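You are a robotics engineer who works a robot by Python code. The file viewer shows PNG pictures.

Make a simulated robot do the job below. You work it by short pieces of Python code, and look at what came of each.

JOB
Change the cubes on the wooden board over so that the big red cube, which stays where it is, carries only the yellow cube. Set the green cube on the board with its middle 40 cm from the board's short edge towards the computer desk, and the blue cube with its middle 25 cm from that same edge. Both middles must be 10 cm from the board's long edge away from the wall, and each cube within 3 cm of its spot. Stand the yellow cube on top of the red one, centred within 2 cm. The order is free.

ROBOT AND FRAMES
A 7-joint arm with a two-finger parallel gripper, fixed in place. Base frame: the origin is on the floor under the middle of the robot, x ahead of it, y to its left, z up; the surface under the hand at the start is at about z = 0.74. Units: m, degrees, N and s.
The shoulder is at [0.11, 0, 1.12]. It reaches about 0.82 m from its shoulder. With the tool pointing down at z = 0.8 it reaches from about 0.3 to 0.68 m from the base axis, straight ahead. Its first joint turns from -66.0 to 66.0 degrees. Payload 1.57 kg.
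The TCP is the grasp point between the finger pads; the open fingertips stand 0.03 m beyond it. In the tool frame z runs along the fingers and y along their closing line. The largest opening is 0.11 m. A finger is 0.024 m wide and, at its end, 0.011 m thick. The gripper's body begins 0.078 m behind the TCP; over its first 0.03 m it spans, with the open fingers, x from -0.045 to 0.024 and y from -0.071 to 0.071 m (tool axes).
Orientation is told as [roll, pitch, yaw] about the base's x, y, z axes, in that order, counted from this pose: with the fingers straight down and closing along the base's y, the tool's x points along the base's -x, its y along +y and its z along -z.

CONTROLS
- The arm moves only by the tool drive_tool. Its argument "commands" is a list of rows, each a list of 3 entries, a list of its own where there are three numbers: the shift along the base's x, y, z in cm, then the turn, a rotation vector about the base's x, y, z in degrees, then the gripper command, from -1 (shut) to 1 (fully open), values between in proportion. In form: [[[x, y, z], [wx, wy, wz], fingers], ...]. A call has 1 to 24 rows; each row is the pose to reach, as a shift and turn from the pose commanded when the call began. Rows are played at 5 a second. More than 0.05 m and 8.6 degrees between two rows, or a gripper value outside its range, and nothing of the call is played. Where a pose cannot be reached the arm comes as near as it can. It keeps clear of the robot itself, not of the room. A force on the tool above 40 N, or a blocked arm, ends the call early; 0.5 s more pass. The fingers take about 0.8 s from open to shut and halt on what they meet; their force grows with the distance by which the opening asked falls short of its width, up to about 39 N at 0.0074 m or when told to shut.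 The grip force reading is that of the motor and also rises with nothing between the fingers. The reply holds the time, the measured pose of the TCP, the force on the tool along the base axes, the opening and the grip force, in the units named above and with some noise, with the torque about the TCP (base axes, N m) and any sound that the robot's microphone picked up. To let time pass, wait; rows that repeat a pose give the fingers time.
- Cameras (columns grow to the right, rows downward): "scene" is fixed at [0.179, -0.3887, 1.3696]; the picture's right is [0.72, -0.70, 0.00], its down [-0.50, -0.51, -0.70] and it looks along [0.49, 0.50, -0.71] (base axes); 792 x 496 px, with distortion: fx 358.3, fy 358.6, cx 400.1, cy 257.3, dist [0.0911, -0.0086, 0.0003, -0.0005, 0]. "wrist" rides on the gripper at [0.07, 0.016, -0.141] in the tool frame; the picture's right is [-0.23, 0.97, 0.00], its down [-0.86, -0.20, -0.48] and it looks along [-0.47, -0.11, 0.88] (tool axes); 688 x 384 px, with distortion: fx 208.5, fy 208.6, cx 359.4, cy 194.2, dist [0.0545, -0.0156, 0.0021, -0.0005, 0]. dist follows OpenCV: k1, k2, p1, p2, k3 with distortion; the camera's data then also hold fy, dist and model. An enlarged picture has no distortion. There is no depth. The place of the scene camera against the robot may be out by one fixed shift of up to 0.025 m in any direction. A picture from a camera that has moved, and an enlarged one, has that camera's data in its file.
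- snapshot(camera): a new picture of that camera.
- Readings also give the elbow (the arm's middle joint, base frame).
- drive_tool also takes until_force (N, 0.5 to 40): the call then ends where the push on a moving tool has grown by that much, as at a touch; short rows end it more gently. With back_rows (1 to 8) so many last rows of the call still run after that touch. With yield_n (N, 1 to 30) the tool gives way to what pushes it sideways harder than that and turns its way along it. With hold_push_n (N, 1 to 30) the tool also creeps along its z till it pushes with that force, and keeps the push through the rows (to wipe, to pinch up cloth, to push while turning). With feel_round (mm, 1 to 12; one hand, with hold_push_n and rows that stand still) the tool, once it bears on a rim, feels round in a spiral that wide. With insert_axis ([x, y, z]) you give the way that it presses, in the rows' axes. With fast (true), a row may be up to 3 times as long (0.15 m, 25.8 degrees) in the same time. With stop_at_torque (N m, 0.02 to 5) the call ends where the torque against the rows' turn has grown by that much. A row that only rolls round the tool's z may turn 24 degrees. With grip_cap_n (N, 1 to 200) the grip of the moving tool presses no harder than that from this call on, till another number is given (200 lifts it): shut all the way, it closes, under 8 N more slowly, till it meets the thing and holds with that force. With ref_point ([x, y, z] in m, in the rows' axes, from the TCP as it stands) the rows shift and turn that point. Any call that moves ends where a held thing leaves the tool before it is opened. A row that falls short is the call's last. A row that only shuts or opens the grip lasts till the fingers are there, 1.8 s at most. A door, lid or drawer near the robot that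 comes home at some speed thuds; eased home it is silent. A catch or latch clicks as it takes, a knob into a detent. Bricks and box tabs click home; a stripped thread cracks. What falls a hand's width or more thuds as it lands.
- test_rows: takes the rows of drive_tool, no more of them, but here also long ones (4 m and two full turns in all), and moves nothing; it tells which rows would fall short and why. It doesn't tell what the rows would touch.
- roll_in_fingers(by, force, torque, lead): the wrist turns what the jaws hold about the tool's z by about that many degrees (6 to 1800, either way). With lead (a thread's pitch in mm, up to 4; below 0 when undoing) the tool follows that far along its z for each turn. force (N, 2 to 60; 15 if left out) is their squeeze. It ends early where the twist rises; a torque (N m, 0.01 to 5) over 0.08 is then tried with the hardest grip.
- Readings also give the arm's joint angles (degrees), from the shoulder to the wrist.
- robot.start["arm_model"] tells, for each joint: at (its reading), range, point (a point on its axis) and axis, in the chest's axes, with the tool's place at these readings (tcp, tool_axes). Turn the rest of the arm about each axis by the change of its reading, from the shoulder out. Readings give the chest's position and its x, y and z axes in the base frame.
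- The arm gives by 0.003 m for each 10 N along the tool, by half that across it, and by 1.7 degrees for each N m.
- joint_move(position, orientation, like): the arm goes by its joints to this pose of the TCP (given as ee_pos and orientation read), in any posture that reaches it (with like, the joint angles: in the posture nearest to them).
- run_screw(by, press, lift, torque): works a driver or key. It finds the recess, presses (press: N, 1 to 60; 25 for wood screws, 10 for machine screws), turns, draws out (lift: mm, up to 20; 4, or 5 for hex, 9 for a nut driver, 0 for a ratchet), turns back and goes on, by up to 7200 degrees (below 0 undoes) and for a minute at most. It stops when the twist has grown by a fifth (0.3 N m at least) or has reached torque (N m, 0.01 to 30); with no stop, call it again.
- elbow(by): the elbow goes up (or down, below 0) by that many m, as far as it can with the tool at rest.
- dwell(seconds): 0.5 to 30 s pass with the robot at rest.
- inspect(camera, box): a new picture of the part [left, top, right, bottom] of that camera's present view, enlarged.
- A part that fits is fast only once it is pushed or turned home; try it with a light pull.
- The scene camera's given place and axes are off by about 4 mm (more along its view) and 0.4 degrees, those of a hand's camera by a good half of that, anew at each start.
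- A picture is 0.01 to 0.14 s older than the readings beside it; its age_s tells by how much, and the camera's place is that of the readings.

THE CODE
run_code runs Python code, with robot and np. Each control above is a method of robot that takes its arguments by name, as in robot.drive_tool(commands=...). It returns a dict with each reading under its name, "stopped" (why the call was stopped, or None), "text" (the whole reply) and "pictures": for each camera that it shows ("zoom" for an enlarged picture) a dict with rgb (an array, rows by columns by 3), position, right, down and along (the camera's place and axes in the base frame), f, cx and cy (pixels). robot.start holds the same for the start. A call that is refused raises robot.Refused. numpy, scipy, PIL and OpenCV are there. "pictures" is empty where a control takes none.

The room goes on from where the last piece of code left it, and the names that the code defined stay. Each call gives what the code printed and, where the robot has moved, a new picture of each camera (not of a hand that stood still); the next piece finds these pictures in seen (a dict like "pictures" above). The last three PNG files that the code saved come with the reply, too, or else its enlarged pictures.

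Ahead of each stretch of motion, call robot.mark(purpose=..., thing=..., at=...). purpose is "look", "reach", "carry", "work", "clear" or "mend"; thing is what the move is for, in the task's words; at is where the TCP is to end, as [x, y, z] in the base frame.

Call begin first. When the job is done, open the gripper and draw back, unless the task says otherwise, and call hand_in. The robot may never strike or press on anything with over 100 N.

Request:
begin()

```text
The code runs in /workdir/runs/start0.
time_s: 0.0
ee_pos: [0.472, -0.0529, 1.0698]
orientation: [0.0, 0.0, 0.0]
contact_force: [-0.1, 0.6, -0.2]
moment: [0.01, 0.02, -0.01]
opening: 0.11
grip_force: 0.1
joint angles: [0.6, 21.4, -0.5, 103.3, 0.2, 55.3, -1.2]
elbow: [0.2586, 0.0003, 1.4207]
chest position: [0.1102, -0.0001, 1.1208]
chest axes: [[1.0, 0.0, 0.0], [0.0, 1.0, 0.0], [0.0, 0.0, 1.0]]
at 0 s; pictures: scene, wrist
```

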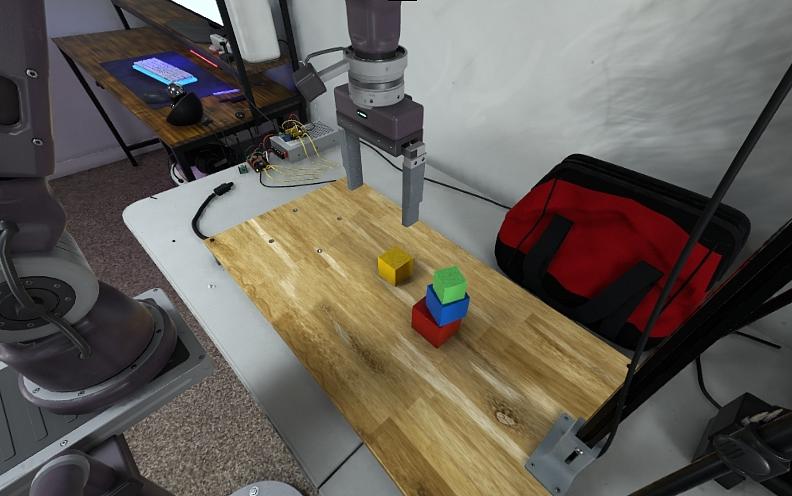

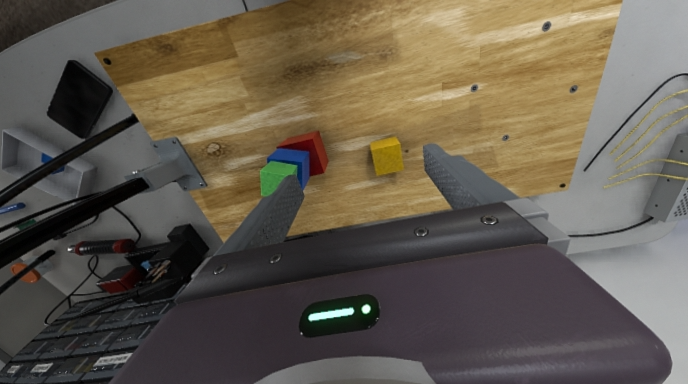

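```python
import cv2, os
from PIL import Image
print(robot.start.keys())
for k,p in robot.start['pictures'].items():
    print(k, {a:(b if a!='rgb' else b.shape) for a,b in p.items()})
print(robot.start['arm_model'])
P0=robot.start['pictures']
for k in P0:
    im=P0[k]['rgb']
    Image.fromarray(cv2.resize(im,None,fx=2.2,fy=2.2,interpolation=cv2.INTER_CUBIC)).save(k+'0.png')
```

```text
dict_keys(['stopped', 'text', 'time_s', 'ee_pos', 'orientation', 'contact_force', 'moment', 'opening', 'grip_force', 'joint angles', 'elbow', 'chest position', 'chest axes', 'pictures', 'arm_model'])
scene {'position': array([ 0.179 , -0.3887,  1.3696]), 'right': array([ 0.7184, -0.6957,  0.    ]), 'down': array([-0.4966, -0.5128, -0.7003]), 'along': array([ 0.4872,  0.5031, -0.7138]), 'f': 358.3, 'cx': 400.1, 'cy': 257.3, 'fy': 358.6, 'dist': array([ 0.0911, -0.0086,  0.0003, -0.0005,  0.    ]), 'model': 'radial', 'age_s': 0.034, 'rgb': (496, 792, 3)}
wrist {'position': array([ 0.4029, -0.0361,  1.2119]), 'right': array([ 0.227 ,  0.9738, -0.0011]), 'down': array([ 0.8549, -0.1988,  0.4792]), 'along': array([ 0.4664, -0.1097, -0.8778]), 'f': 208.5, 'cx': 359.4, 'cy': 194.2, 'fy': 208.6, 'dist': array([ 0.0545, -0.0156,  0.0021, -0.0005,  0.    ]), 'model': 'radial', 'age_s': 0.013, 'rgb': (384, 688, 3)}
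{'at': [0.57, 21.38, -0.53, 103.3, 0.23, 55.32, -1.2], 'range': [[-64.0, 64.0], [-84.0, 118.0], [-147.0, 147.0], [2.0, 147.0], [-164.0, 164.0], [-115.0, 115.0], [-172.0, 172.0]], 'point': [[0.0, 0.0, -0.114], [0.0, 0.0, 0.0], [0.0368, -0.0004, 0.094], [0.1477, -0.0017, 0.3034], [0.2271, -0.0033, 0.2812], [0.3623, -0.0525, 0.187], [0.3623, -0.0525, 0.123]], 'axis': [[0.0, 0.0, -1.0], [0.01, 0.9999, 0.0], [0.3646, -0.0036, 0.9312], [0.0186, 0.9998, -0.0034], [0.8222, -0.0172, -0.569], [0.0209, 0.9998, 0.0], [0.0001, 0.0, -1.0]], 'slides': [False, False, False, False, False, False, False], 'tcp': [0.3624, -0.0525, -0.05], 'tool_axes': [[-1.0, 0.0, -0.0001], [0.0, 1.0, 0.0], [0.0001, 0.0, -1.0]]}
at 0 s; pictures: scene0.png, wrist0.png
```

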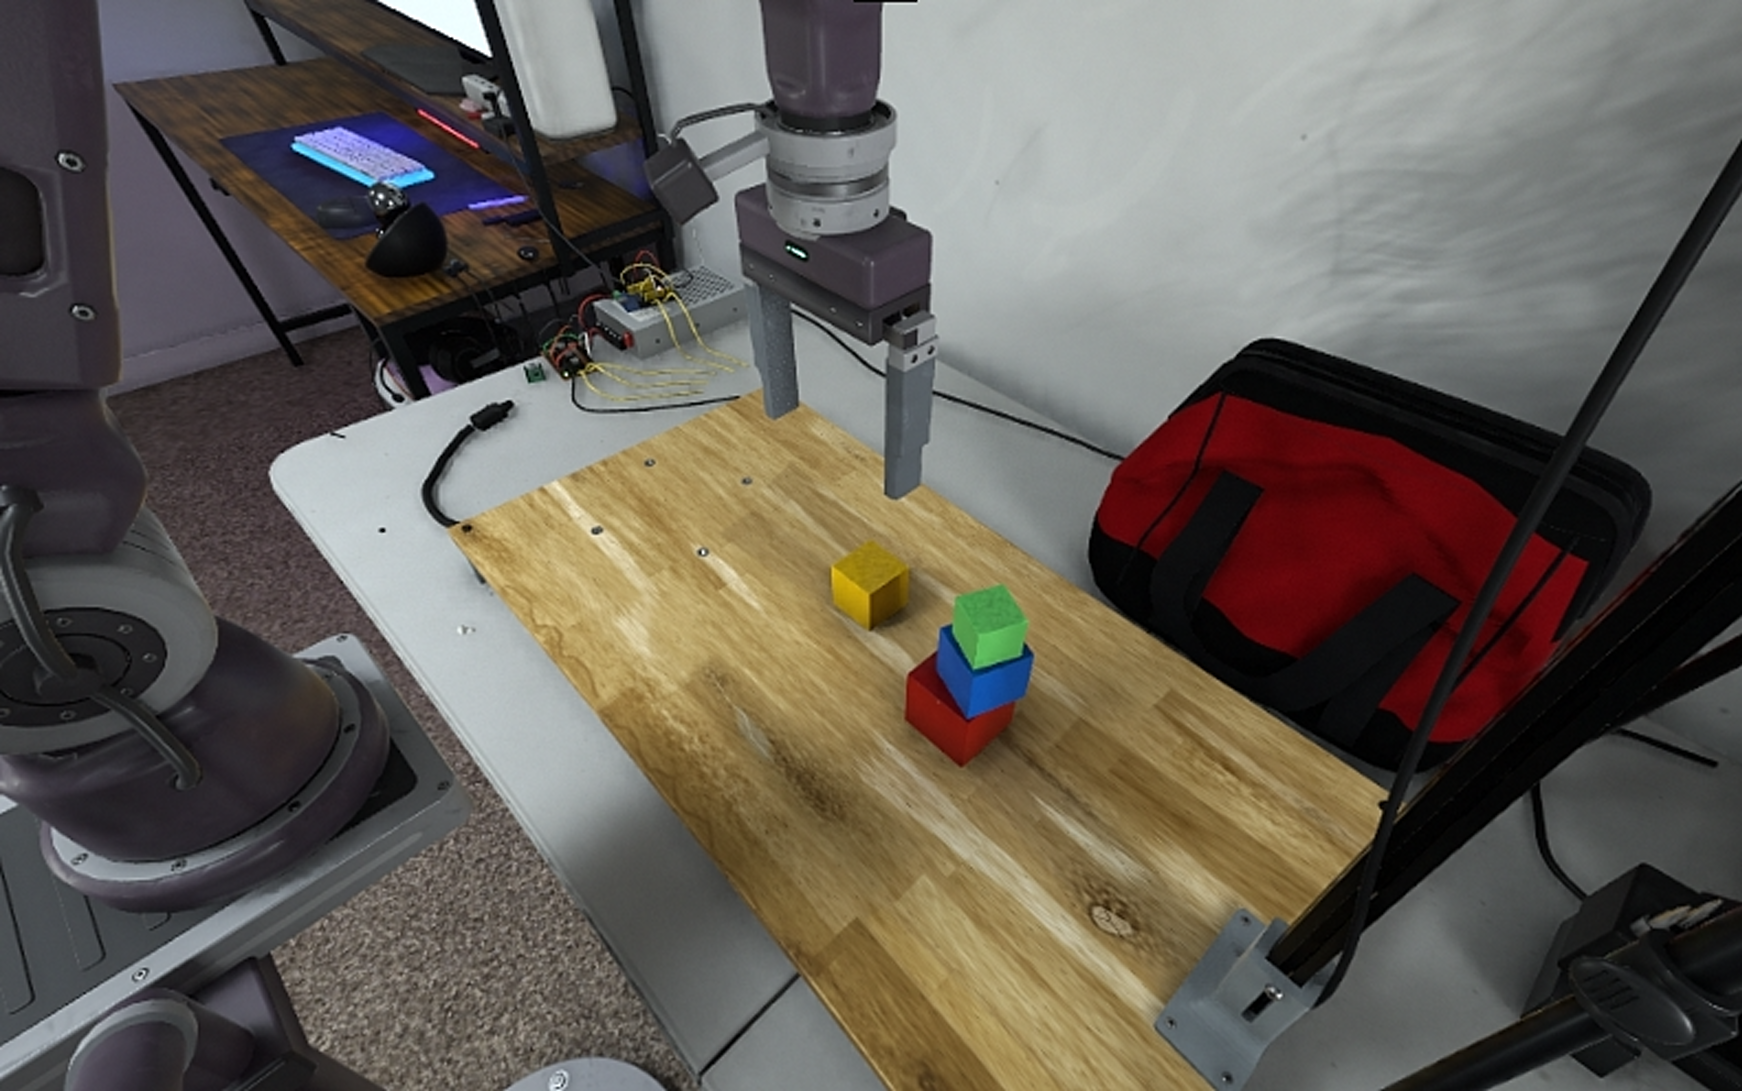

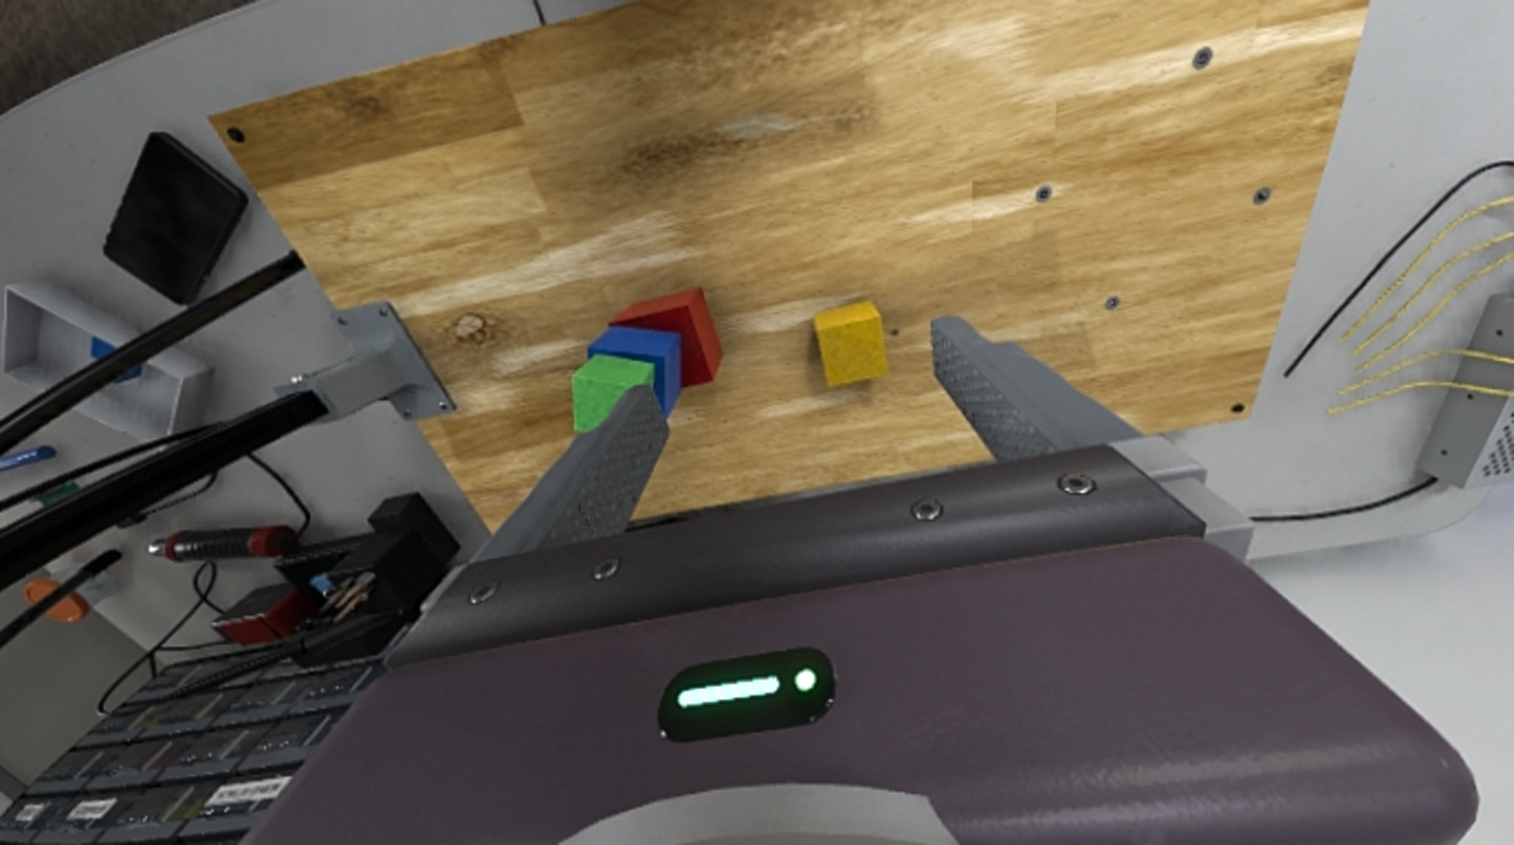

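```python
Z={}
Z['s_c']=robot.inspect(camera='scene',box=[365,235,495,360])['pictures']['zoom']
Z['w_c']=robot.inspect(camera='wrist',box=[245,115,415,215])['pictures']['zoom']
for k,p in Z.items():
    print(k, {a:(b if a!='rgb' else b.shape) for a,b in p.items()})
    Image.fromarray(p['rgb']).save(k+'.png')
```

```text
s_c {'position': array([ 0.179 , -0.3887,  1.3696]), 'right': array([ 0.7184, -0.6957,  0.    ]), 'down': array([-0.4966, -0.5128, -0.7003]), 'along': array([ 0.4872,  0.5031, -0.7138]), 'f': 1438.9, 'cx': 277.0, 'cy': 89.2, 'age_s': 0.034, 'rgb': (498, 792, 3)}
w_c {'position': array([ 0.4029, -0.0361,  1.2119]), 'right': array([ 0.227 ,  0.9738, -0.0011]), 'down': array([ 0.8549, -0.1988,  0.4792]), 'along': array([ 0.4664, -0.1097, -0.8778]), 'f': 801.3, 'cx': 453.9, 'cy': 302.3, 'age_s': 0.013, 'rgb': (382, 688, 3)}
at 0 s; pictures: s_c.png, w_c.png
```

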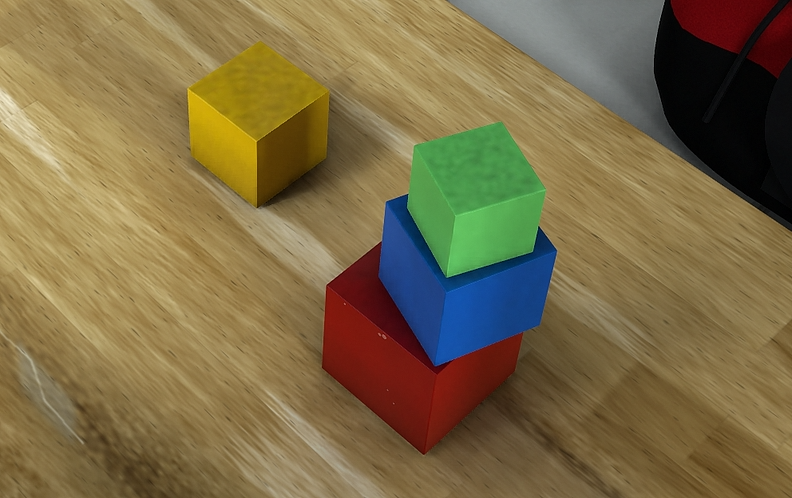

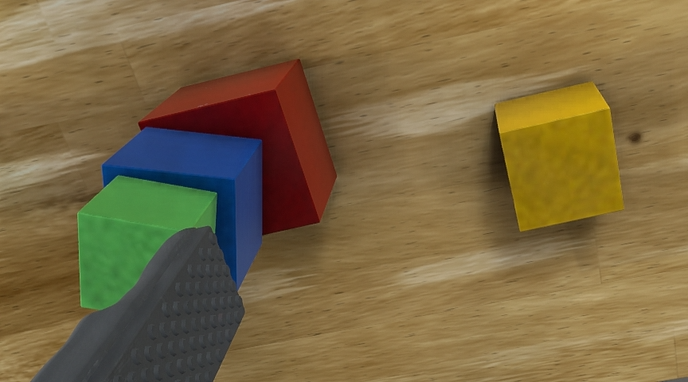

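```python
Z['s_b']=robot.inspect(camera='scene',box=[190,160,400,290])['pictures']['zoom']
Z['w_b']=robot.inspect(camera='wrist',box=[400,0,688,210])['pictures']['zoom']
Z['w_l']=robot.inspect(camera='wrist',box=[70,0,330,190])['pictures']['zoom']
for k in ['s_b','w_b','w_l']:
    p=Z[k]
    print(k, {a:(b if a!='rgb' else b.shape) for a,b in p.items()})
    Image.fromarray(cv2.resize(p['rgb'],None,fx=2,fy=2,interpolation=cv2.INTER_CUBIC)).save(k+'.png')
```

```text
s_b {'position': array([ 0.179 , -0.3887,  1.3696]), 'right': array([ 0.7184, -0.6957,  0.    ]), 'down': array([-0.4966, -0.5128, -0.7003]), 'along': array([ 0.4872,  0.5031, -0.7138]), 'f': 1381.6, 'cx': 789.3, 'cy': 372.3, 'age_s': 0.034, 'rgb': (498, 792, 3)}
w_b {'position': array([ 0.4029, -0.0361,  1.2119]), 'right': array([ 0.227 ,  0.9738, -0.0011]), 'down': array([ 0.8549, -0.1988,  0.4792]), 'along': array([ 0.4664, -0.1097, -0.8778]), 'f': 377.6, 'cx': 10.7, 'cy': 353.6, 'age_s': 0.013, 'rgb': (382, 688, 3)}
w_l {'position': array([ 0.4029, -0.0361,  1.2119]), 'right': array([ 0.227 ,  0.9738, -0.0011]), 'down': array([ 0.8549, -0.1988,  0.4792]), 'along': array([ 0.4664, -0.1097, -0.8778]), 'f': 431.3, 'cx': 662.9, 'cy': 390.8, 'age_s': 0.013, 'rgb': (382, 688, 3)}
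at 0 s; pictures: s_b.png, w_b.png, w_l.png
```

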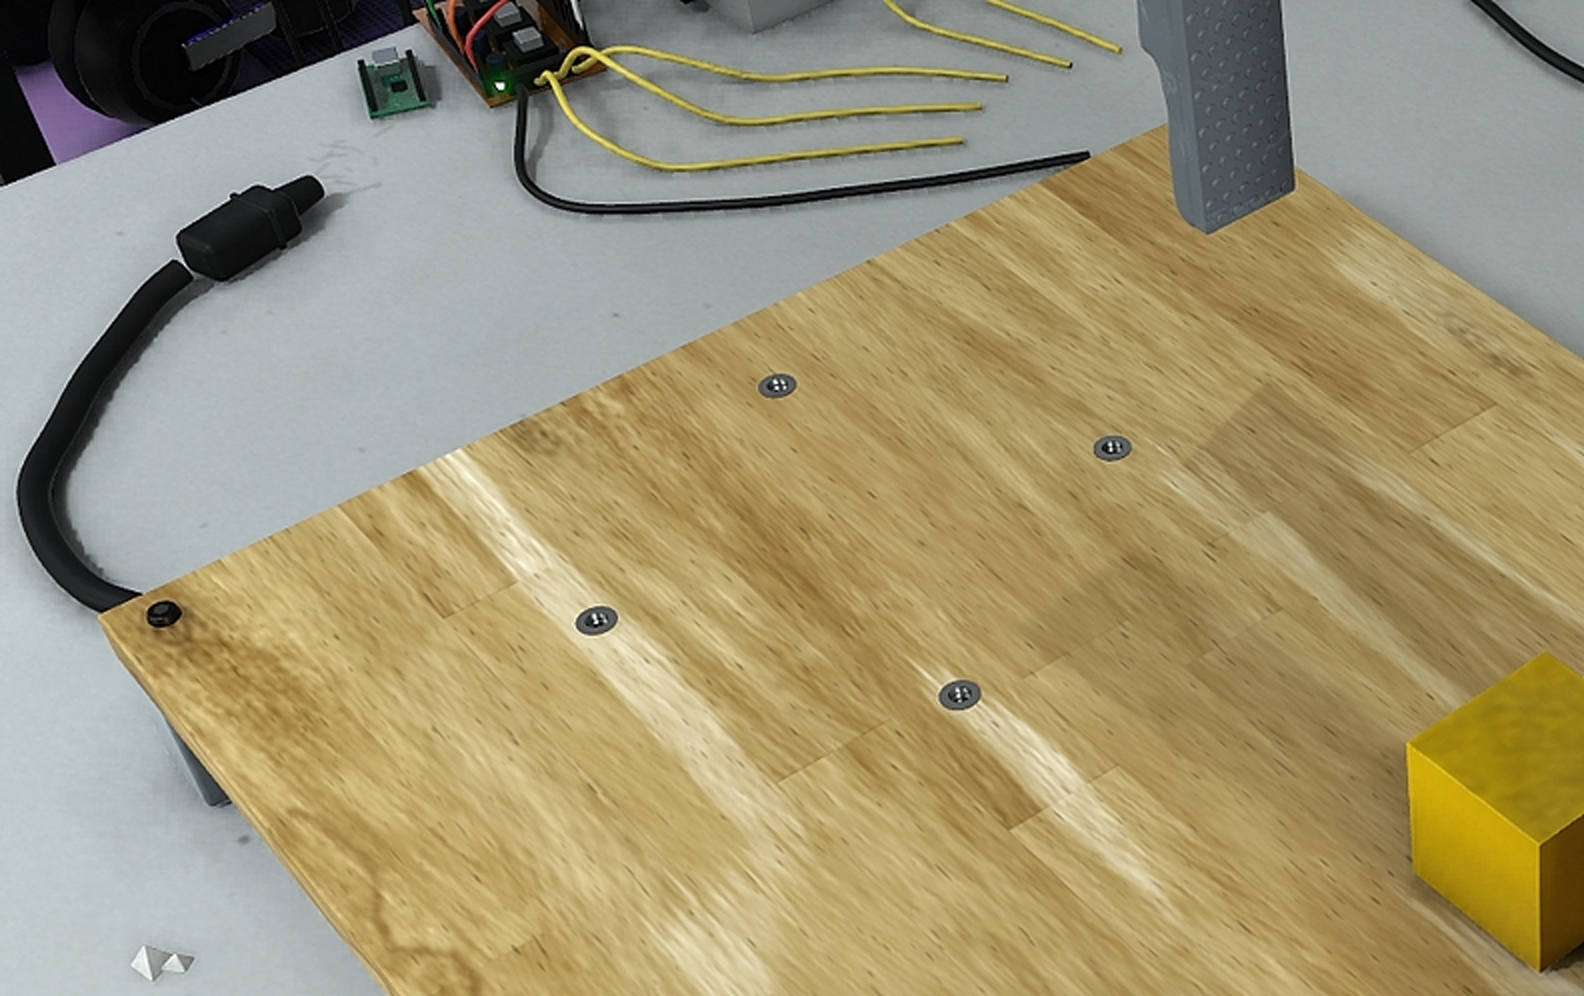

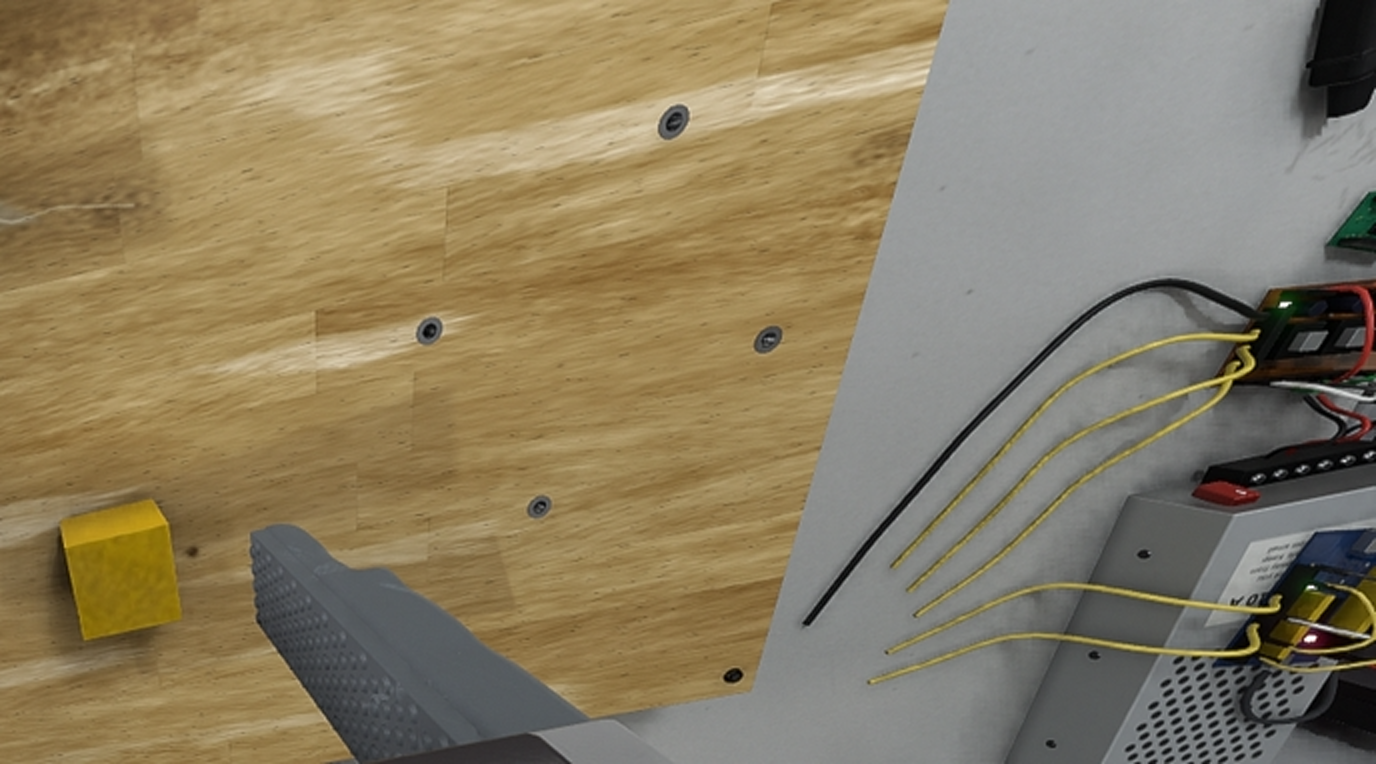

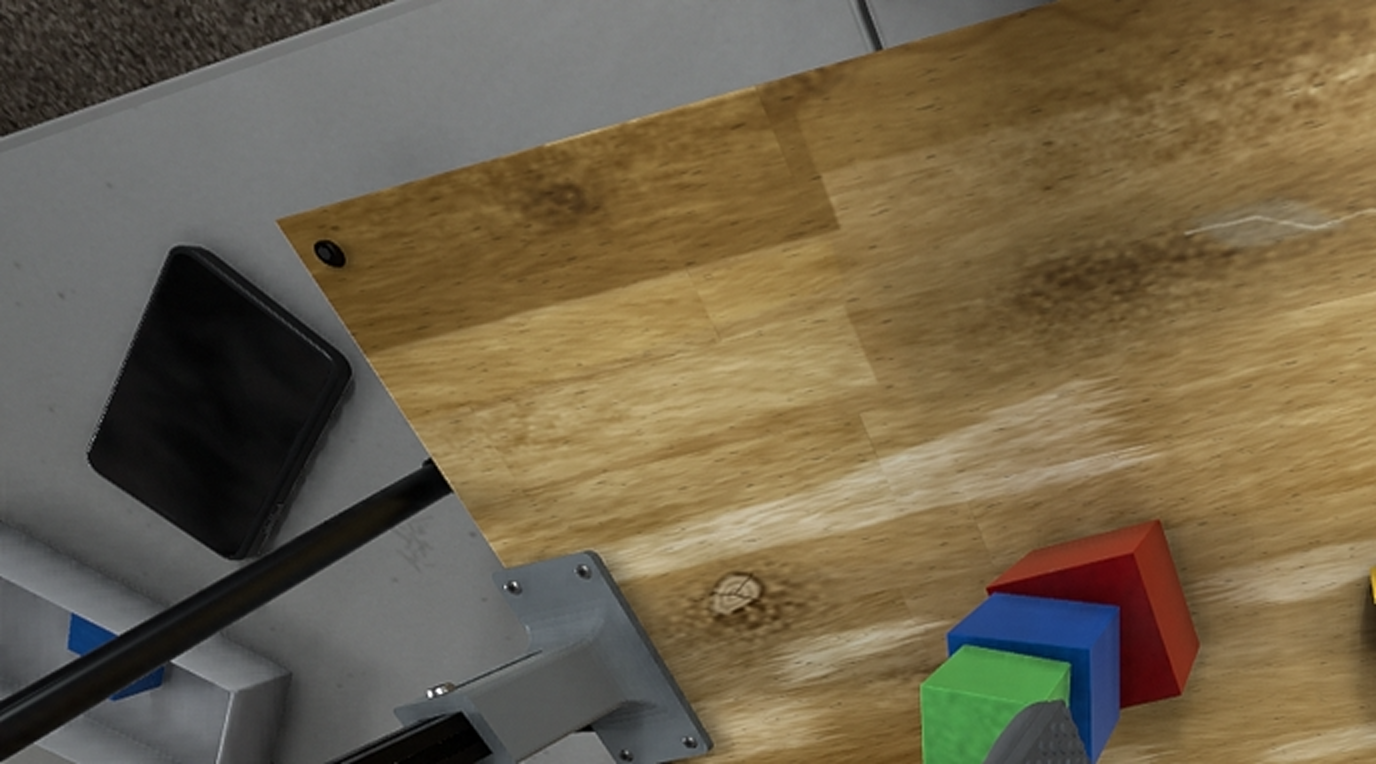

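```python
Z['s_f']=robot.inspect(camera='scene',box=[320,130,450,235])['pictures']['zoom']
Z['s_r']=robot.inspect(camera='scene',box=[330,340,660,496])['pictures']['zoom']
for k in ['s_f','s_r']:
    p=Z[k]
    print(k, {a:(b if a!='rgb' else b.shape) for a,b in p.items()})
    Image.fromarray(cv2.resize(p['rgb'],None,fx=2,fy=2,interpolation=cv2.INTER_CUBIC)).save(k+'.png')
def ray(p,uv):
    K=np.array([[p['f'],0,p['cx']],[0,p.get('fy',p['f']),p['cy']],[0,0,1]])
    d=p.get('dist',np.zeros(5))
    n=cv2.undistortPoints(np.array([[uv]],float),K,np.array(d,float))[0,0]
    r=n[0]*p['right']+n[1]*p['down']+p['along']
    return r/np.linalg.norm(r)
def onz(p,uv,z):
    r=ray(p,uv); return p['position']+r*(z-p['position'][2])/r[2]
def tri(*obs):
    A=np.zeros((3,3));b=np.zeros(3)
    for p,uv in obs:
        r=ray(p,uv);M=np.eye(3)-np.outer(r,r);A+=M;b+=M@p['position']
    X=np.linalg.solve(A,b)
    return X,[np.linalg.norm(np.cross(X-p['position'],ray(p,uv))) for p,uv in obs]
h=lambda u,v:((u+.5)/2-.5,(v+.5)/2-.5)
np.set_printoptions(precision=4,suppress=True)
scr=[((596,620),(674,121)),((777,385),(768,339)),((959,694),(429,330)),((1112,447),(539,506))]
for a,b in scr: print(tri((Z['s_b'],h(*a)),(Z['w_b'],h(*b))))
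for a,b in [((188,89),(609,109)),((257,141),(501,133)),((329,92),(520,231)),((260,41),(623,209)),((257,207),(496,102)),((191,156),(594,83))]:
    print(tri((Z['s_c'],a),(Z['w_c'],b)))
```

```text
s_f {'position': array([ 0.179 , -0.3887,  1.3696]), 'right': array([ 0.7184, -0.6957,  0.    ]), 'down': array([-0.4966, -0.5128, -0.7003]), 'along': array([ 0.4872,  0.5031, -0.7138]), 'f': 1722.5, 'cx': 467.8, 'cy': 604.7, 'age_s': 0.034, 'rgb': (498, 792, 3)}
s_r {'position': array([ 0.179 , -0.3887,  1.3696]), 'right': array([ 0.7184, -0.6957,  0.    ]), 'down': array([-0.4966, -0.5128, -0.7003]), 'along': array([ 0.4872,  0.5031, -0.7138]), 'f': 891.7, 'cx': 172.9, 'cy': -116.6, 'age_s': 0.034, 'rgb': (498, 792, 3)}
(array([0.3993, 0.2705, 0.7844]), [np.float64(0.004400445513861997), np.float64(0.004400445513861978)])
(array([0.505 , 0.3335, 0.7834]), [np.float64(0.004694609601569195), np.float64(0.004694609601569197)])
(array([0.4599, 0.1612, 0.7898]), [np.float64(0.004820519812079956), np.float64(0.004820519812080104)])
(array([0.5628, 0.2209, 0.7919]), [np.float64(0.004867929032532973), np.float64(0.004867929032532886)])
(array([0.511 , 0.0131, 0.8428]), [np.float64(0.00513462040731185), np.float64(0.005134620407311954)])
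(array([ 0.5108, -0.0381,  0.8438]), [np.float64(0.004777940084804759), np.float64(0.004777940084804653)])
(array([ 0.5609, -0.039 ,  0.8446]), [np.float64(0.005138496030934838), np.float64(0.005138496030934779)])
(array([0.5608, 0.0122, 0.8452]), [np.float64(0.004938786963363216), np.float64(0.004938786963363261)])
(array([ 0.5099, -0.0379,  0.793 ]), [np.float64(0.004418527191300265), np.float64(0.004418527191300276)])
(array([0.5117, 0.0143, 0.7897]), [np.float64(0.005479787447026602), np.float64(0.005479787447026598)])
at 0 s; pictures: s_f.png, s_r.png
```

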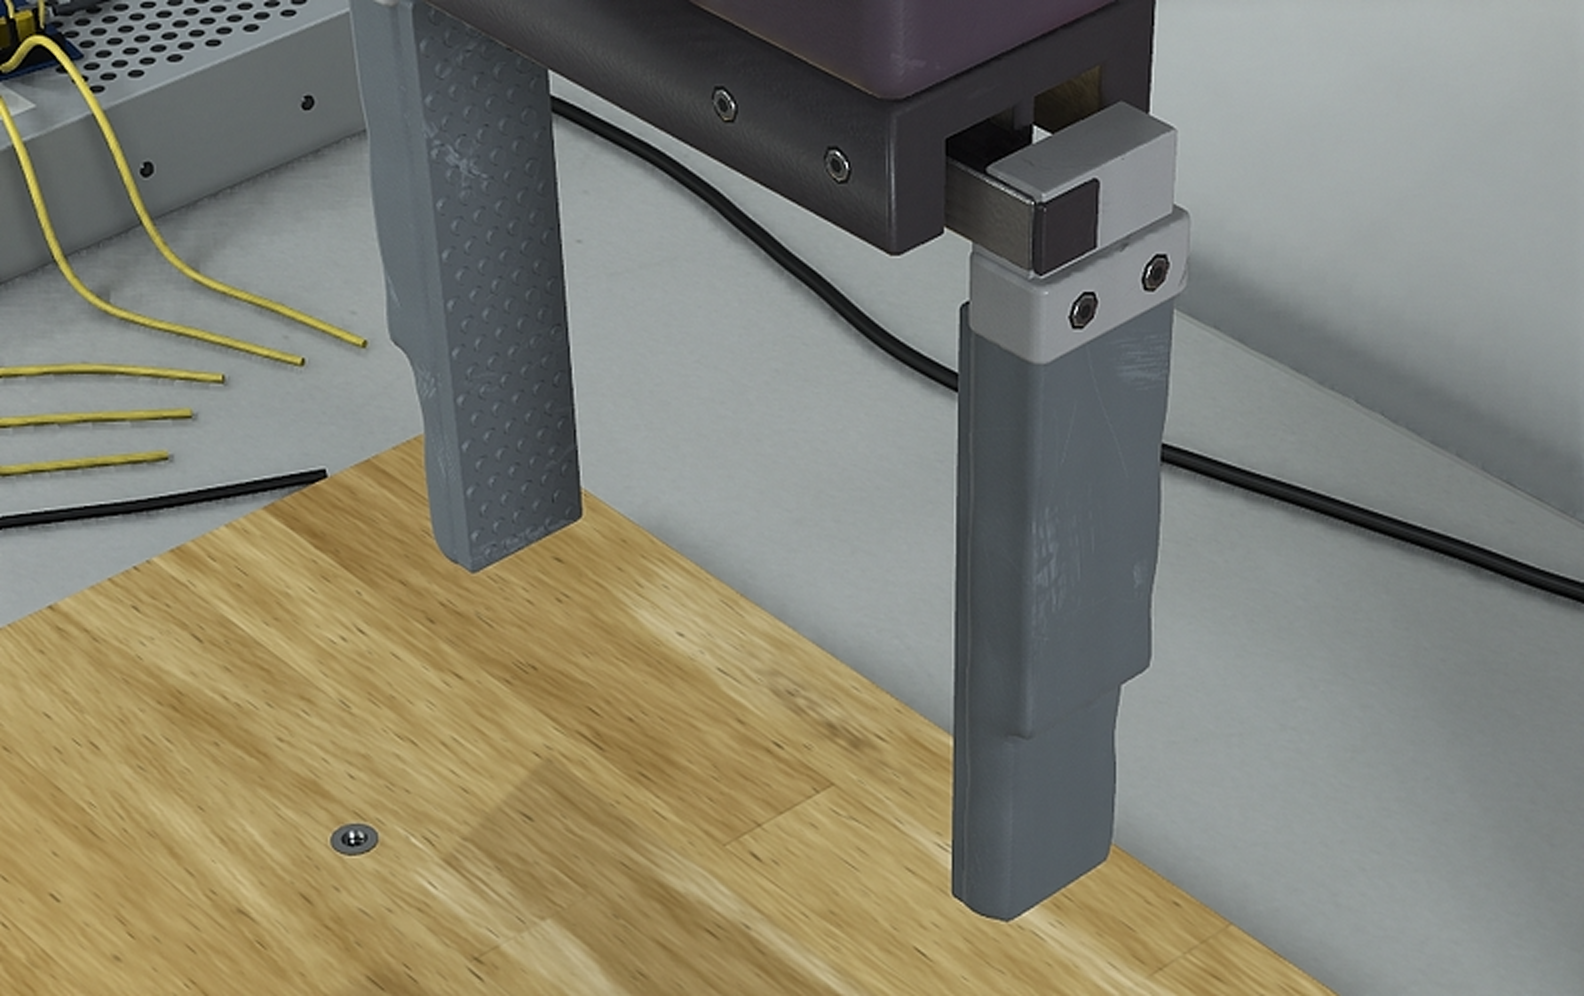

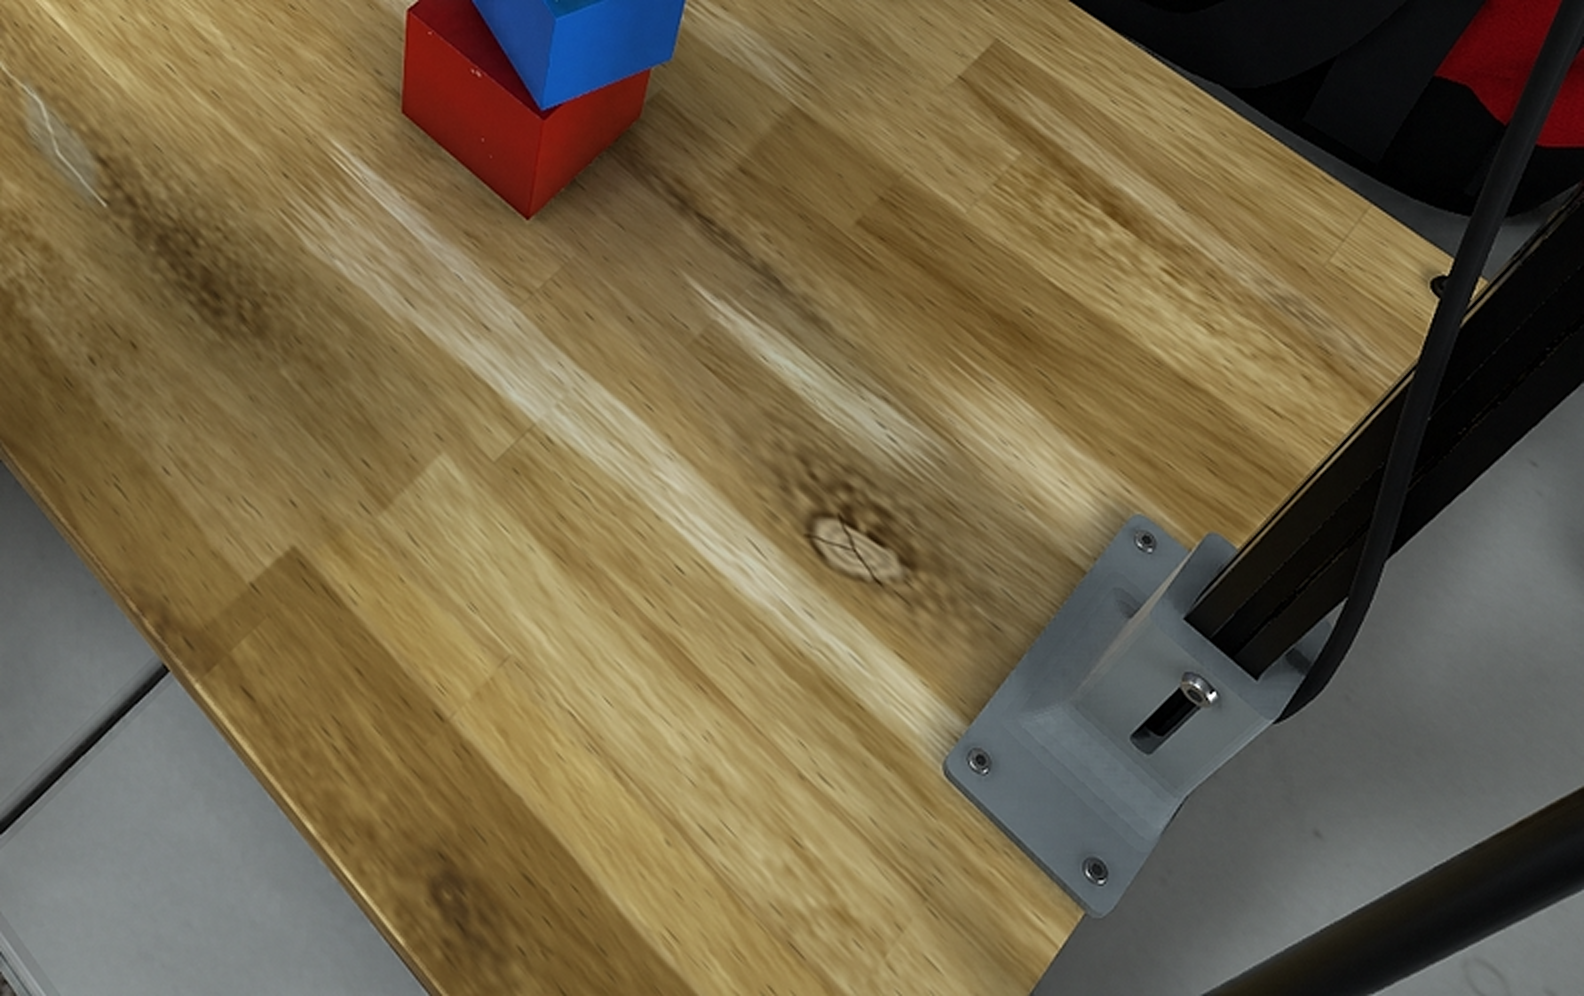

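```python
from scipy.optimize import least_squares
from scipy.spatial.transform import Rotation as Rot
Z['w_0']=P0['wrist']; Z['s_0']=P0['scene']
def corr(p,c):
    # c: shift (3) and turn (3), in the camera's own axes
    R=np.array([p['right'],p['down'],p['along']]).T
    R2=R@Rot.from_rotvec(c[3:]).as_matrix()
    q=dict(p); q['position']=p['position']+R@c[:3]; q['right'],q['down'],q['along']=R2.T
    return q
def proj(p,X):
    X=np.atleast_2d(X)-p['position']
    C=X@np.array([p['right'],p['down'],p['along']]).T
    x,y=C[:,0]/C[:,2],C[:,1]/C[:,2]
    if 'dist' in p:
        k1,k2,p1,p2,k3=p['dist']; r2=x*x+y*y; s=1+k1*r2+k2*r2**2+k3*r2**3
        x,y=x*s+2*p1*x*y+p2*(r2+2*x*x), y*s+p1*(r2+2*y*y)+2*p2*x*y
    return np.c_[p['f']*x+p['cx'],p.get('fy',p['f'])*y+p['cy']].squeeze()
g=lambda u,v:((u+.5)/2.2-.5,(v+.5)/2.2-.5)
plane=[[('s_b',h(*a)),('w_b',h(*b))] for a,b in scr]
plane+=[[('s_r',h(852,545)),('w_l',h(738,593))],[('s_r',h(297,546)),('w_l',h(838,227))],[('s_r',h(105,205)),('w_l',h(1186,234))],[('s_b',h(1010,829)),('w_b',h(316,311))]]
free=[[('s_r',h(1145,541)),('w_l',h(689,742))],[('s_r',h(979,761)),('w_l',h(584,571))],[('s_r',h(1096,871)),('w_l',h(513,587))],
      [('s_f',h(724,104)),('w_0',g(606,568))],[('s_f',h(838,164)),('w_0',g(483,592))],
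      [('s_f',h(326,474)),('w_b',h(806,625))],[('s_f',h(366,344)),('w_b',h(869,683))],[('s_f',h(147,169)),('w_b',h(1094,655))],[('s_f',h(307,102)),('w_b',h(1050,743))]]
T0=np.array(robot.start['ee_pos'])
known=[('s_f',h(473,573),T0+[-.012,.055,-.03]),('s_f',h(581,517),T0+[.012,.055,-.03]),('s_f',h(953,895),T0+[-.012,-.055,-.03]),
       ('w_b',h(251,533),T0+[-.012,.055,-.03]),('w_b',h(257,619),T0+[.012,.055,-.03]),('w_c',(211,227),T0+[-.012,-.055,-.03]),('w_c',(244,311),T0+[.012,-.055,-.03])]
# cube corners: (sx,sy,top)
cobs={'y':[('s_c',(188,89),(-1,1,1)),('s_c',(257,141),(-1,-1,1)),('s_c',(329,92),(1,-1,1)),('s_c',(260,41),(1,1,1)),('s_c',(257,207),(-1,-1,0)),('s_c',(191,156),(-1,1,0)),('s_c',(327,157),(1,-1,0)),
           ('w_c',(609,109),(-1,1,1)),('w_c',(501,133),(-1,-1,1)),('w_c',(520,231),(1,-1,1)),('w_c',(623,209),(1,1,1)),('w_c',(496,102),(-1,-1,0)),('w_c',(594,83),(-1,1,0))],
 'r':[('s_c',(327,285),(-1,1,1)),('s_c',(322,366),(-1,1,0)),('s_c',(424,454),(-1,-1,0)),('s_c',(515,372),(1,-1,0)),
      ('w_c',(299,59),(-1,1,0)),('w_c',(276,90),(-1,1,1)),('w_c',(320,222),(1,1,1)),('w_c',(336,177),(1,1,0)),('w_c',(139,123),(-1,-1,1)),('w_c',(181,88),(-1,-1,0))],
 'b':[('s_c',(386,201),(-1,1,1)),('s_c',(446,292),(-1,-1,1)),('s_c',(556,251),(1,-1,1)),('s_c',(379,277),(-1,1,0)),('s_c',(436,366),(-1,-1,0)),('s_c',(539,325),(1,-1,0)),
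      ('w_c',(103,165),(-1,-1,1)),('w_c',(235,180),(-1,1,1)),('w_c',(262,140),(-1,1,0)),('w_c',(146,127),(-1,-1,0))],
 'g':[('s_c',(414,145),(-1,1,1)),('s_c',(456,214),(-1,-1,1)),('s_c',(545,189),(1,-1,1)),('s_c',(501,122),(1,1,1)),('s_c',(407,208),(-1,1,0)),('s_c',(447,277),(-1,-1,0)),('s_c',(533,252),(1,-1,0)),
      ('w_c',(78,211),(-1,-1,1)),('w_c',(81,306),(1,-1,1)),('w_c',(118,176),(-1,-1,0)),('w_c',(216,193),(-1,1,0))]}
def corner(c,z0,s):
    x,y,a,e=c; ca,sa=np.cos(a),np.sin(a)
    return np.array([x+e/2*(ca*s[0]-sa*s[1]),y+e/2*(sa*s[0]+ca*s[1]),z0+e*s[2]])
def unpack(v):
    cs,cw,zb=v[:6],v[6:12],v[12]
    cub={k:v[13+4*i:17+4*i] for i,k in enumerate('yrbg')}
    z0={'y':zb,'r':zb,'b':zb+cub['r'][3],'g':zb+cub['r'][3]+cub['b'][3]}
    pl=v[29:29+2*len(plane)].reshape(-1,2); fr=v[29+2*len(plane):].reshape(-1,3)
    return cs,cw,zb,cub,z0,pl,fr
def res(v,verbose=False):
    cs,cw,zb,cub,z0,pl,fr=unpack(v)
    C={k:corr(p,cs if k[0]=='s' else cw) for k,p in Z.items()}
    r=[cs[:3]/.012,cs[3:]/np.radians(.4),cw[:3]/.0025,cw[3:]/np.radians(.25)]
    def add(k,uv,X,s,t):
        e=proj(C[k],X)-uv; r.append(e/s)
        if verbose: print(t,k,np.round(e,1))
    for o,xy in zip(plane,pl):
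        for k,uv in o: add(k,uv,[*xy,zb],.7,'pl')
    for o,X in zip(free,fr):
        for k,uv in o: add(k,uv,X,.8,'fr')
    for k,uv,X in known: add(k,uv,X,3,'kn')
    for c in cobs:
        for k,uv,s in cobs[c]: add(k,uv,corner(cub[c],z0[c],s),1,c)
    return np.concatenate(r)
def solve():
    v0=np.r_[np.zeros(12),.79,.535,-.013,0,.05,.51,-.15,0,.065,.51,-.17,-.3,.055,.51,-.17,-.4,.04,
      np.concatenate([onz(Z[o[1][0]],o[1][1],.79)[:2] for o in plane]),np.concatenate([tri(*[(Z[k],uv) for k,uv in o])[0] for o in free])]
    S=least_squares(res,v0,loss='soft_l1',x_scale='jac')
    return S
S=solve(); res(S.x,True)
cs,cw,zb,cub,z0,pl,fr=unpack(S.x)
sd=np.sqrt(np.diag(np.linalg.inv(S.jac.T@S.jac)))
print(cs[:3],np.degrees(cs[3:]),cw[:3],np.degrees(cw[3:]),zb,sd[:29])
for k in cub: print(k,cub[k],np.degrees(cub[k][2]),z0[k])
```

```text
pl s_b [0.  0.3]
pl w_b [0.3 0.2]
pl s_b [0.1 0.4]
pl w_b [0.4 0.2]
pl s_b [0.1 0.5]
pl w_b [0.6 0.3]
pl s_b [-0.   0.5]
pl w_b [0.4 0.4]
pl s_r [-0.3  0.2]
pl w_l [-0.   0.7]
pl s_r [-0.6  0.2]
pl w_l [-0.  1.]
pl s_r [ 0.3 -0.2]
pl w_l [ 0.  -0.4]
pl s_b [-0.2 -0. ]
pl w_b [-0.2  0.2]
fr s_r [-0.1  0. ]
fr w_l [-0.   0.1]
fr s_r [-0.1  0.1]
fr w_l [-0.   0.2]
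fr s_r [-0.1  0.1]
fr w_l [-0.   0.2]
fr s_f [ 0. -0.]
fr w_0 [-0. -0.]
fr s_f [-0.  0.]
fr w_0 [0. 0.]
fr s_f [ 0. -0.]
fr w_b [ 0.  -0.1]
fr s_f [-0.  0.]
fr w_b [-0.   0.1]
fr s_f [-0. -0.]
fr w_b [-0.  0.]
fr s_f [-0.1  0. ]
fr w_b [-0.   0.1]
kn s_f [-0.4  1.2]
kn s_f [ 2.6 -0.1]
kn s_f [-2.2 -0.6]
kn w_b [-2.2 -0.7]
kn w_b [-0.8  3.9]
kn w_c [-1. -3.]
kn w_c [2.5 1.8]
y s_c [ 0.4 -1.3]
y s_c [-0.6 -0.2]
y s_c [-0.2 -1.5]
y s_c [ 0.6 -0.2]
y s_c [-0.3  0.1]
y s_c [ 0.9 -1.7]
y s_c [-1.2 -0. ]
y w_c [ 0.1 -0.5]
y w_c [-0.5 -0.4]
y w_c [ 0.4 -0.5]
y w_c [-0.4  0.2]
y w_c [-0.7  2. ]
y w_c [-1.9 -0.9]
r s_c [-0.5 -1.2]
r s_c [0.2 0.4]
r s_c [-0.3 -0.1]
r s_c [-0.  -1.9]
r w_c [0.5 0.1]
r w_c [-1.   0.3]
r w_c [-0.6  0.7]
r w_c [ 0.5 -0.5]
r w_c [-1.  -0.2]
r w_c [-0.2 -0.3]
b s_c [ 0.1 -0.2]
b s_c [-0.1  0.1]
b s_c [ 1.4 -0.7]
b s_c [ 0. -1.]
b s_c [-1.1 -0.1]
b s_c [ 1.  -0.2]
b w_c [-0.8 -0.4]
b w_c [-0.1 -0.7]
b w_c [-0. -0.]
b w_c [ 0.2 -0.2]
g s_c [0.2 0.7]
g s_c [-0.2  2.2]
g s_c [1.2 0.8]
g s_c [ 0.4 -0.3]
g s_c [0.3 0.1]
g s_c [-0.4  1. ]
g s_c [-0.1 -0.1]
g w_c [0.5 1.2]
g w_c [1.  0.2]
g w_c [ 0.4 -1. ]
g w_c [ 1.  -0.9]
[ 0.0016 -0.0049  0.0126] [ 0.1973  0.3719 -0.1815] [-0.0013 -0.0013  0.0017] [-0.0151  0.1319  0.1531] 0.8042427506496235 [0.0021 0.0014 0.0049 0.0021 0.0035 0.0032 0.0008 0.0007 0.0014 0.0024
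 0.0028 0.0038 0.0031 0.0013 0.0009 0.0069 0.0005 0.0011 0.0011 0.0063
 0.0007 0.0011 0.0012 0.0068 0.0006 0.001  0.0012 0.0074 0.0004]
y [ 0.5361 -0.0157 -0.0071  0.0495] -0.4075664497632479 0.8042427506496235
r [ 0.4983 -0.1614 -0.0042  0.0625] -0.2423336721259375 0.8042427506496235
b [ 0.5014 -0.1749 -0.3487  0.0501] -19.98142285210931 0.8667891605832175
g [ 0.4993 -0.1761 -0.4176  0.0374] -23.928475688476354 0.9168436817151621
at 0 s; pictures: none, as the robot has not moved
```

```python
print(fr)
C={k:corr(p,cs if k[0]=='s' else cw) for k,p in Z.items()}
print('short edge')
se=[onz(C['s_b'],h(*uv),zb) for uv in [(100,617),(460,447),(870,260),(1163,126)]]+[onz(C['w_b'],h(*uv),zb) for uv in [(948,2),(752,691)]]
print(np.array(se))
print('long edge')
le=[onz(C['s_b'],h(*uv),zb) for uv in [(100,617),(393,994)]]+[onz(C['s_r'],h(*uv),zb) for uv in [(190,683),(440,993)]]+[onz(C['w_l'],h(*uv),zb) for uv in [(276,220),(755,85),(1055,1)]]
print(np.array(le))
print('far', np.array([onz(C['s_f'],h(*uv),zb) for uv in [(585,490),(1335,994)]]+[onz(C['s_r'],h(1072,1),zb),onz(C['s_r'],h(1450,258),zb)]))
# top view
def topview(p,z,x0=.2,x1=.8,y0=-.55,y1=.5,s=1400):
    xs=np.arange(x1,x0,-1/s); ys=np.arange(y1,y0,-1/s)
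    X,Y=np.meshgrid(xs,ys,indexing='ij')
    uv=proj(p,np.c_[X.ravel(),Y.ravel(),np.full(X.size,z)]).astype(np.float32)
    return cv2.remap(p['rgb'],uv[:,0].reshape(X.shape),uv[:,1].reshape(X.shape),cv2.INTER_CUBIC)
Image.fromarray(topview(C['s_0'],zb)).save('tv.png')
```

```text
[[ 0.5171 -0.3999  0.8101]
 [ 0.4272 -0.3976  0.8093]
 [ 0.4262 -0.4345  0.8095]
 [ 0.4487 -0.078   1.156 ]
 [ 0.4487 -0.0988  1.156 ]
 [ 0.7088  0.4274  0.744 ]
 [ 0.7674  0.4831  0.7422]
 [ 0.7605  0.5937  0.7654]
 [ 0.8247  0.5866  0.77  ]]
short edge
[[0.2976 0.3551 0.8042]
 [0.4136 0.354  0.8042]
 [0.5647 0.3493 0.8042]
 [0.689  0.3456 0.8042]
 [0.3866 0.3534 0.8042]
 [0.7084 0.3463 0.8042]]
long edge
[[ 0.2976  0.3551  0.8042]
 [ 0.2906  0.1614  0.8042]
 [ 0.2815 -0.2255  0.8042]
 [ 0.279  -0.3289  0.8042]
 [ 0.2773 -0.4323  0.8042]
 [ 0.2824 -0.2261  0.8042]
 [ 0.2854 -0.1088  0.8042]]
far [[ 0.7071  0.2911  0.8042]
 [ 0.6988 -0.0016  0.8042]
 [ 0.6925 -0.2766  0.8042]
 [ 0.687  -0.426   0.8042]]
at 0 s; pictures: tv.png
```

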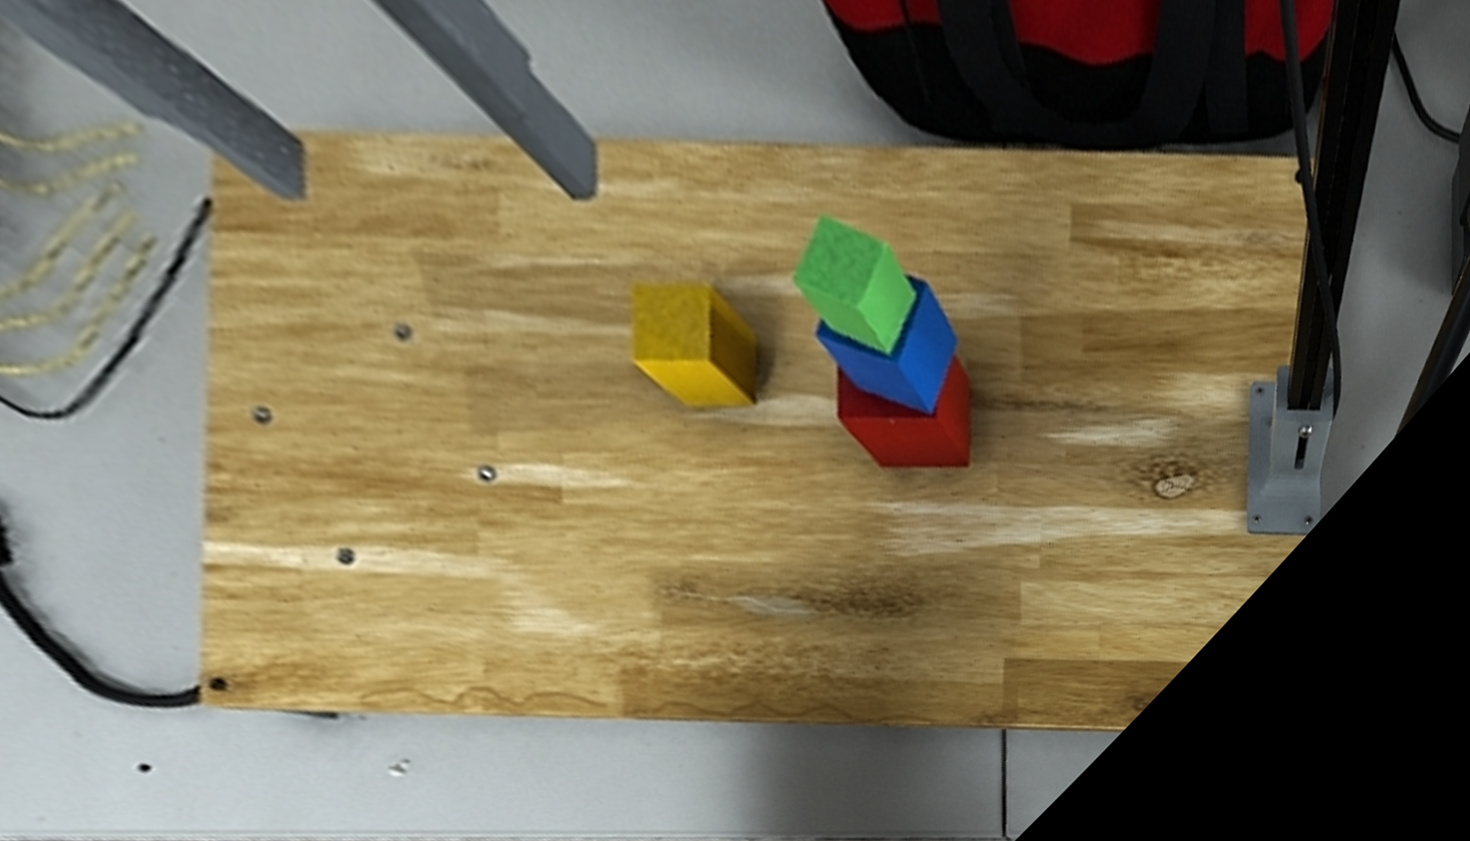

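```python
from math import comb
c0=np.array([.298,.356]); u=np.array([.2773,-.4323])-c0; u/=np.linalg.norm(u); n=np.array([-u[1],u[0]])
spotG=c0+.40*u+.10*n; spotB=c0+.25*u+.10*n
print(spotG,spotB)
cmd={'p':np.array([.4722,-.0527,1.0702]),'yaw':0.,'g':1.}
gv=lambda o:o/.055-1
def path(ctrl,yaw,g1,N,turn=(0,.75),gr=(0,.7)):
    Pn=np.array([cmd['p']]+[np.array(c,float) for c in ctrl]); d=len(Pn)-1
    t=np.linspace(0,1,600)
    B=sum(comb(d,i)*(t**i*(1-t)**(d-i))[:,None]*Pn[i] for i in range(d+1))
    L=np.r_[0,np.cumsum(np.linalg.norm(np.diff(B,axis=0),axis=1))]
    tau=np.arange(1,N+1)/N; s=(1-np.cos(np.pi*tau))/2
    pts=np.c_[[np.interp(s*L[-1],L,B[:,i]) for i in range(3)]].T
    sm=lambda a,b:(1-np.cos(np.pi*np.clip((tau-a)/(b-a),0,1)))/2
    ys=cmd['yaw']+(yaw-cmd['yaw'])*sm(*turn); gs=cmd['g']+(g1-cmd['g'])*sm(*gr)
    return [(p,y,gg) for p,y,gg in zip(pts,ys,gs)]
def rows(W): return [[[float(x) for x in (p-cmd['p'])*100],[0,0,float(y-cmd['yaw'])],float(np.clip(gg,-1,1))] for p,y,gg in W]
def go(W,**kw):
    r=robot.drive_tool(commands=rows(W),**kw)
    if r['stopped'] is None: cmd.update(p=np.array(W[-1][0]),yaw=W[-1][1],g=W[-1][2])
    else: cmd.update(p=np.array(r['ee_pos']),g=W[-1][2])
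    print(r['text']); print('stopped',r['stopped'],'cmd',cmd)
    return r
G=np.r_[cub['g'][:2],z0['g']+.037]
W=path([[*G[:2],1.065],[*G[:2],1.05],G],np.degrees(cub['g'][2]),gv(.082),11)
for w in W: print(w[0]-G,round(w[1],1),round(w[2],2))
print(robot.test_rows(commands=rows(W))['text'])
print(robot.test_rows(commands=rows([(G,-24,0),(np.r_[spotG,.98],-22,0),(np.r_[spotG,.84],-22,0),(np.r_[spotB,.95],-2,0),(np.r_[spotB,.84],-2,0),(np.array([.536,-.016,.84]),0,0),(np.array([.498,-.161,.95]),0,0)]))['text'])
```

```text
[ 0.3875 -0.0465] [0.3914 0.1035]
[-0.0262  0.1192  0.1162] -0.9 0.98
[-0.0235  0.107   0.1156] -3.3 0.92
[-0.0193  0.0879  0.1143] -7.0 0.83
[-0.0139  0.0633  0.1115] -11.4 0.73
[-0.0079  0.036   0.105 ] -15.9 0.63
[-0.0027  0.0121  0.0883] -19.8 0.55
[-0.0005  0.0024  0.0616] -22.6 0.5
[-0.0001  0.0004  0.0364] -23.9 0.49
[-0.      0.      0.0167] -23.9 0.49
[-0.      0.      0.0043] -23.9 0.49
[0. 0. 0.] -23.9 0.49
every row is in reach
every row is in reach
at 0 s; pictures: scene, wrist
```

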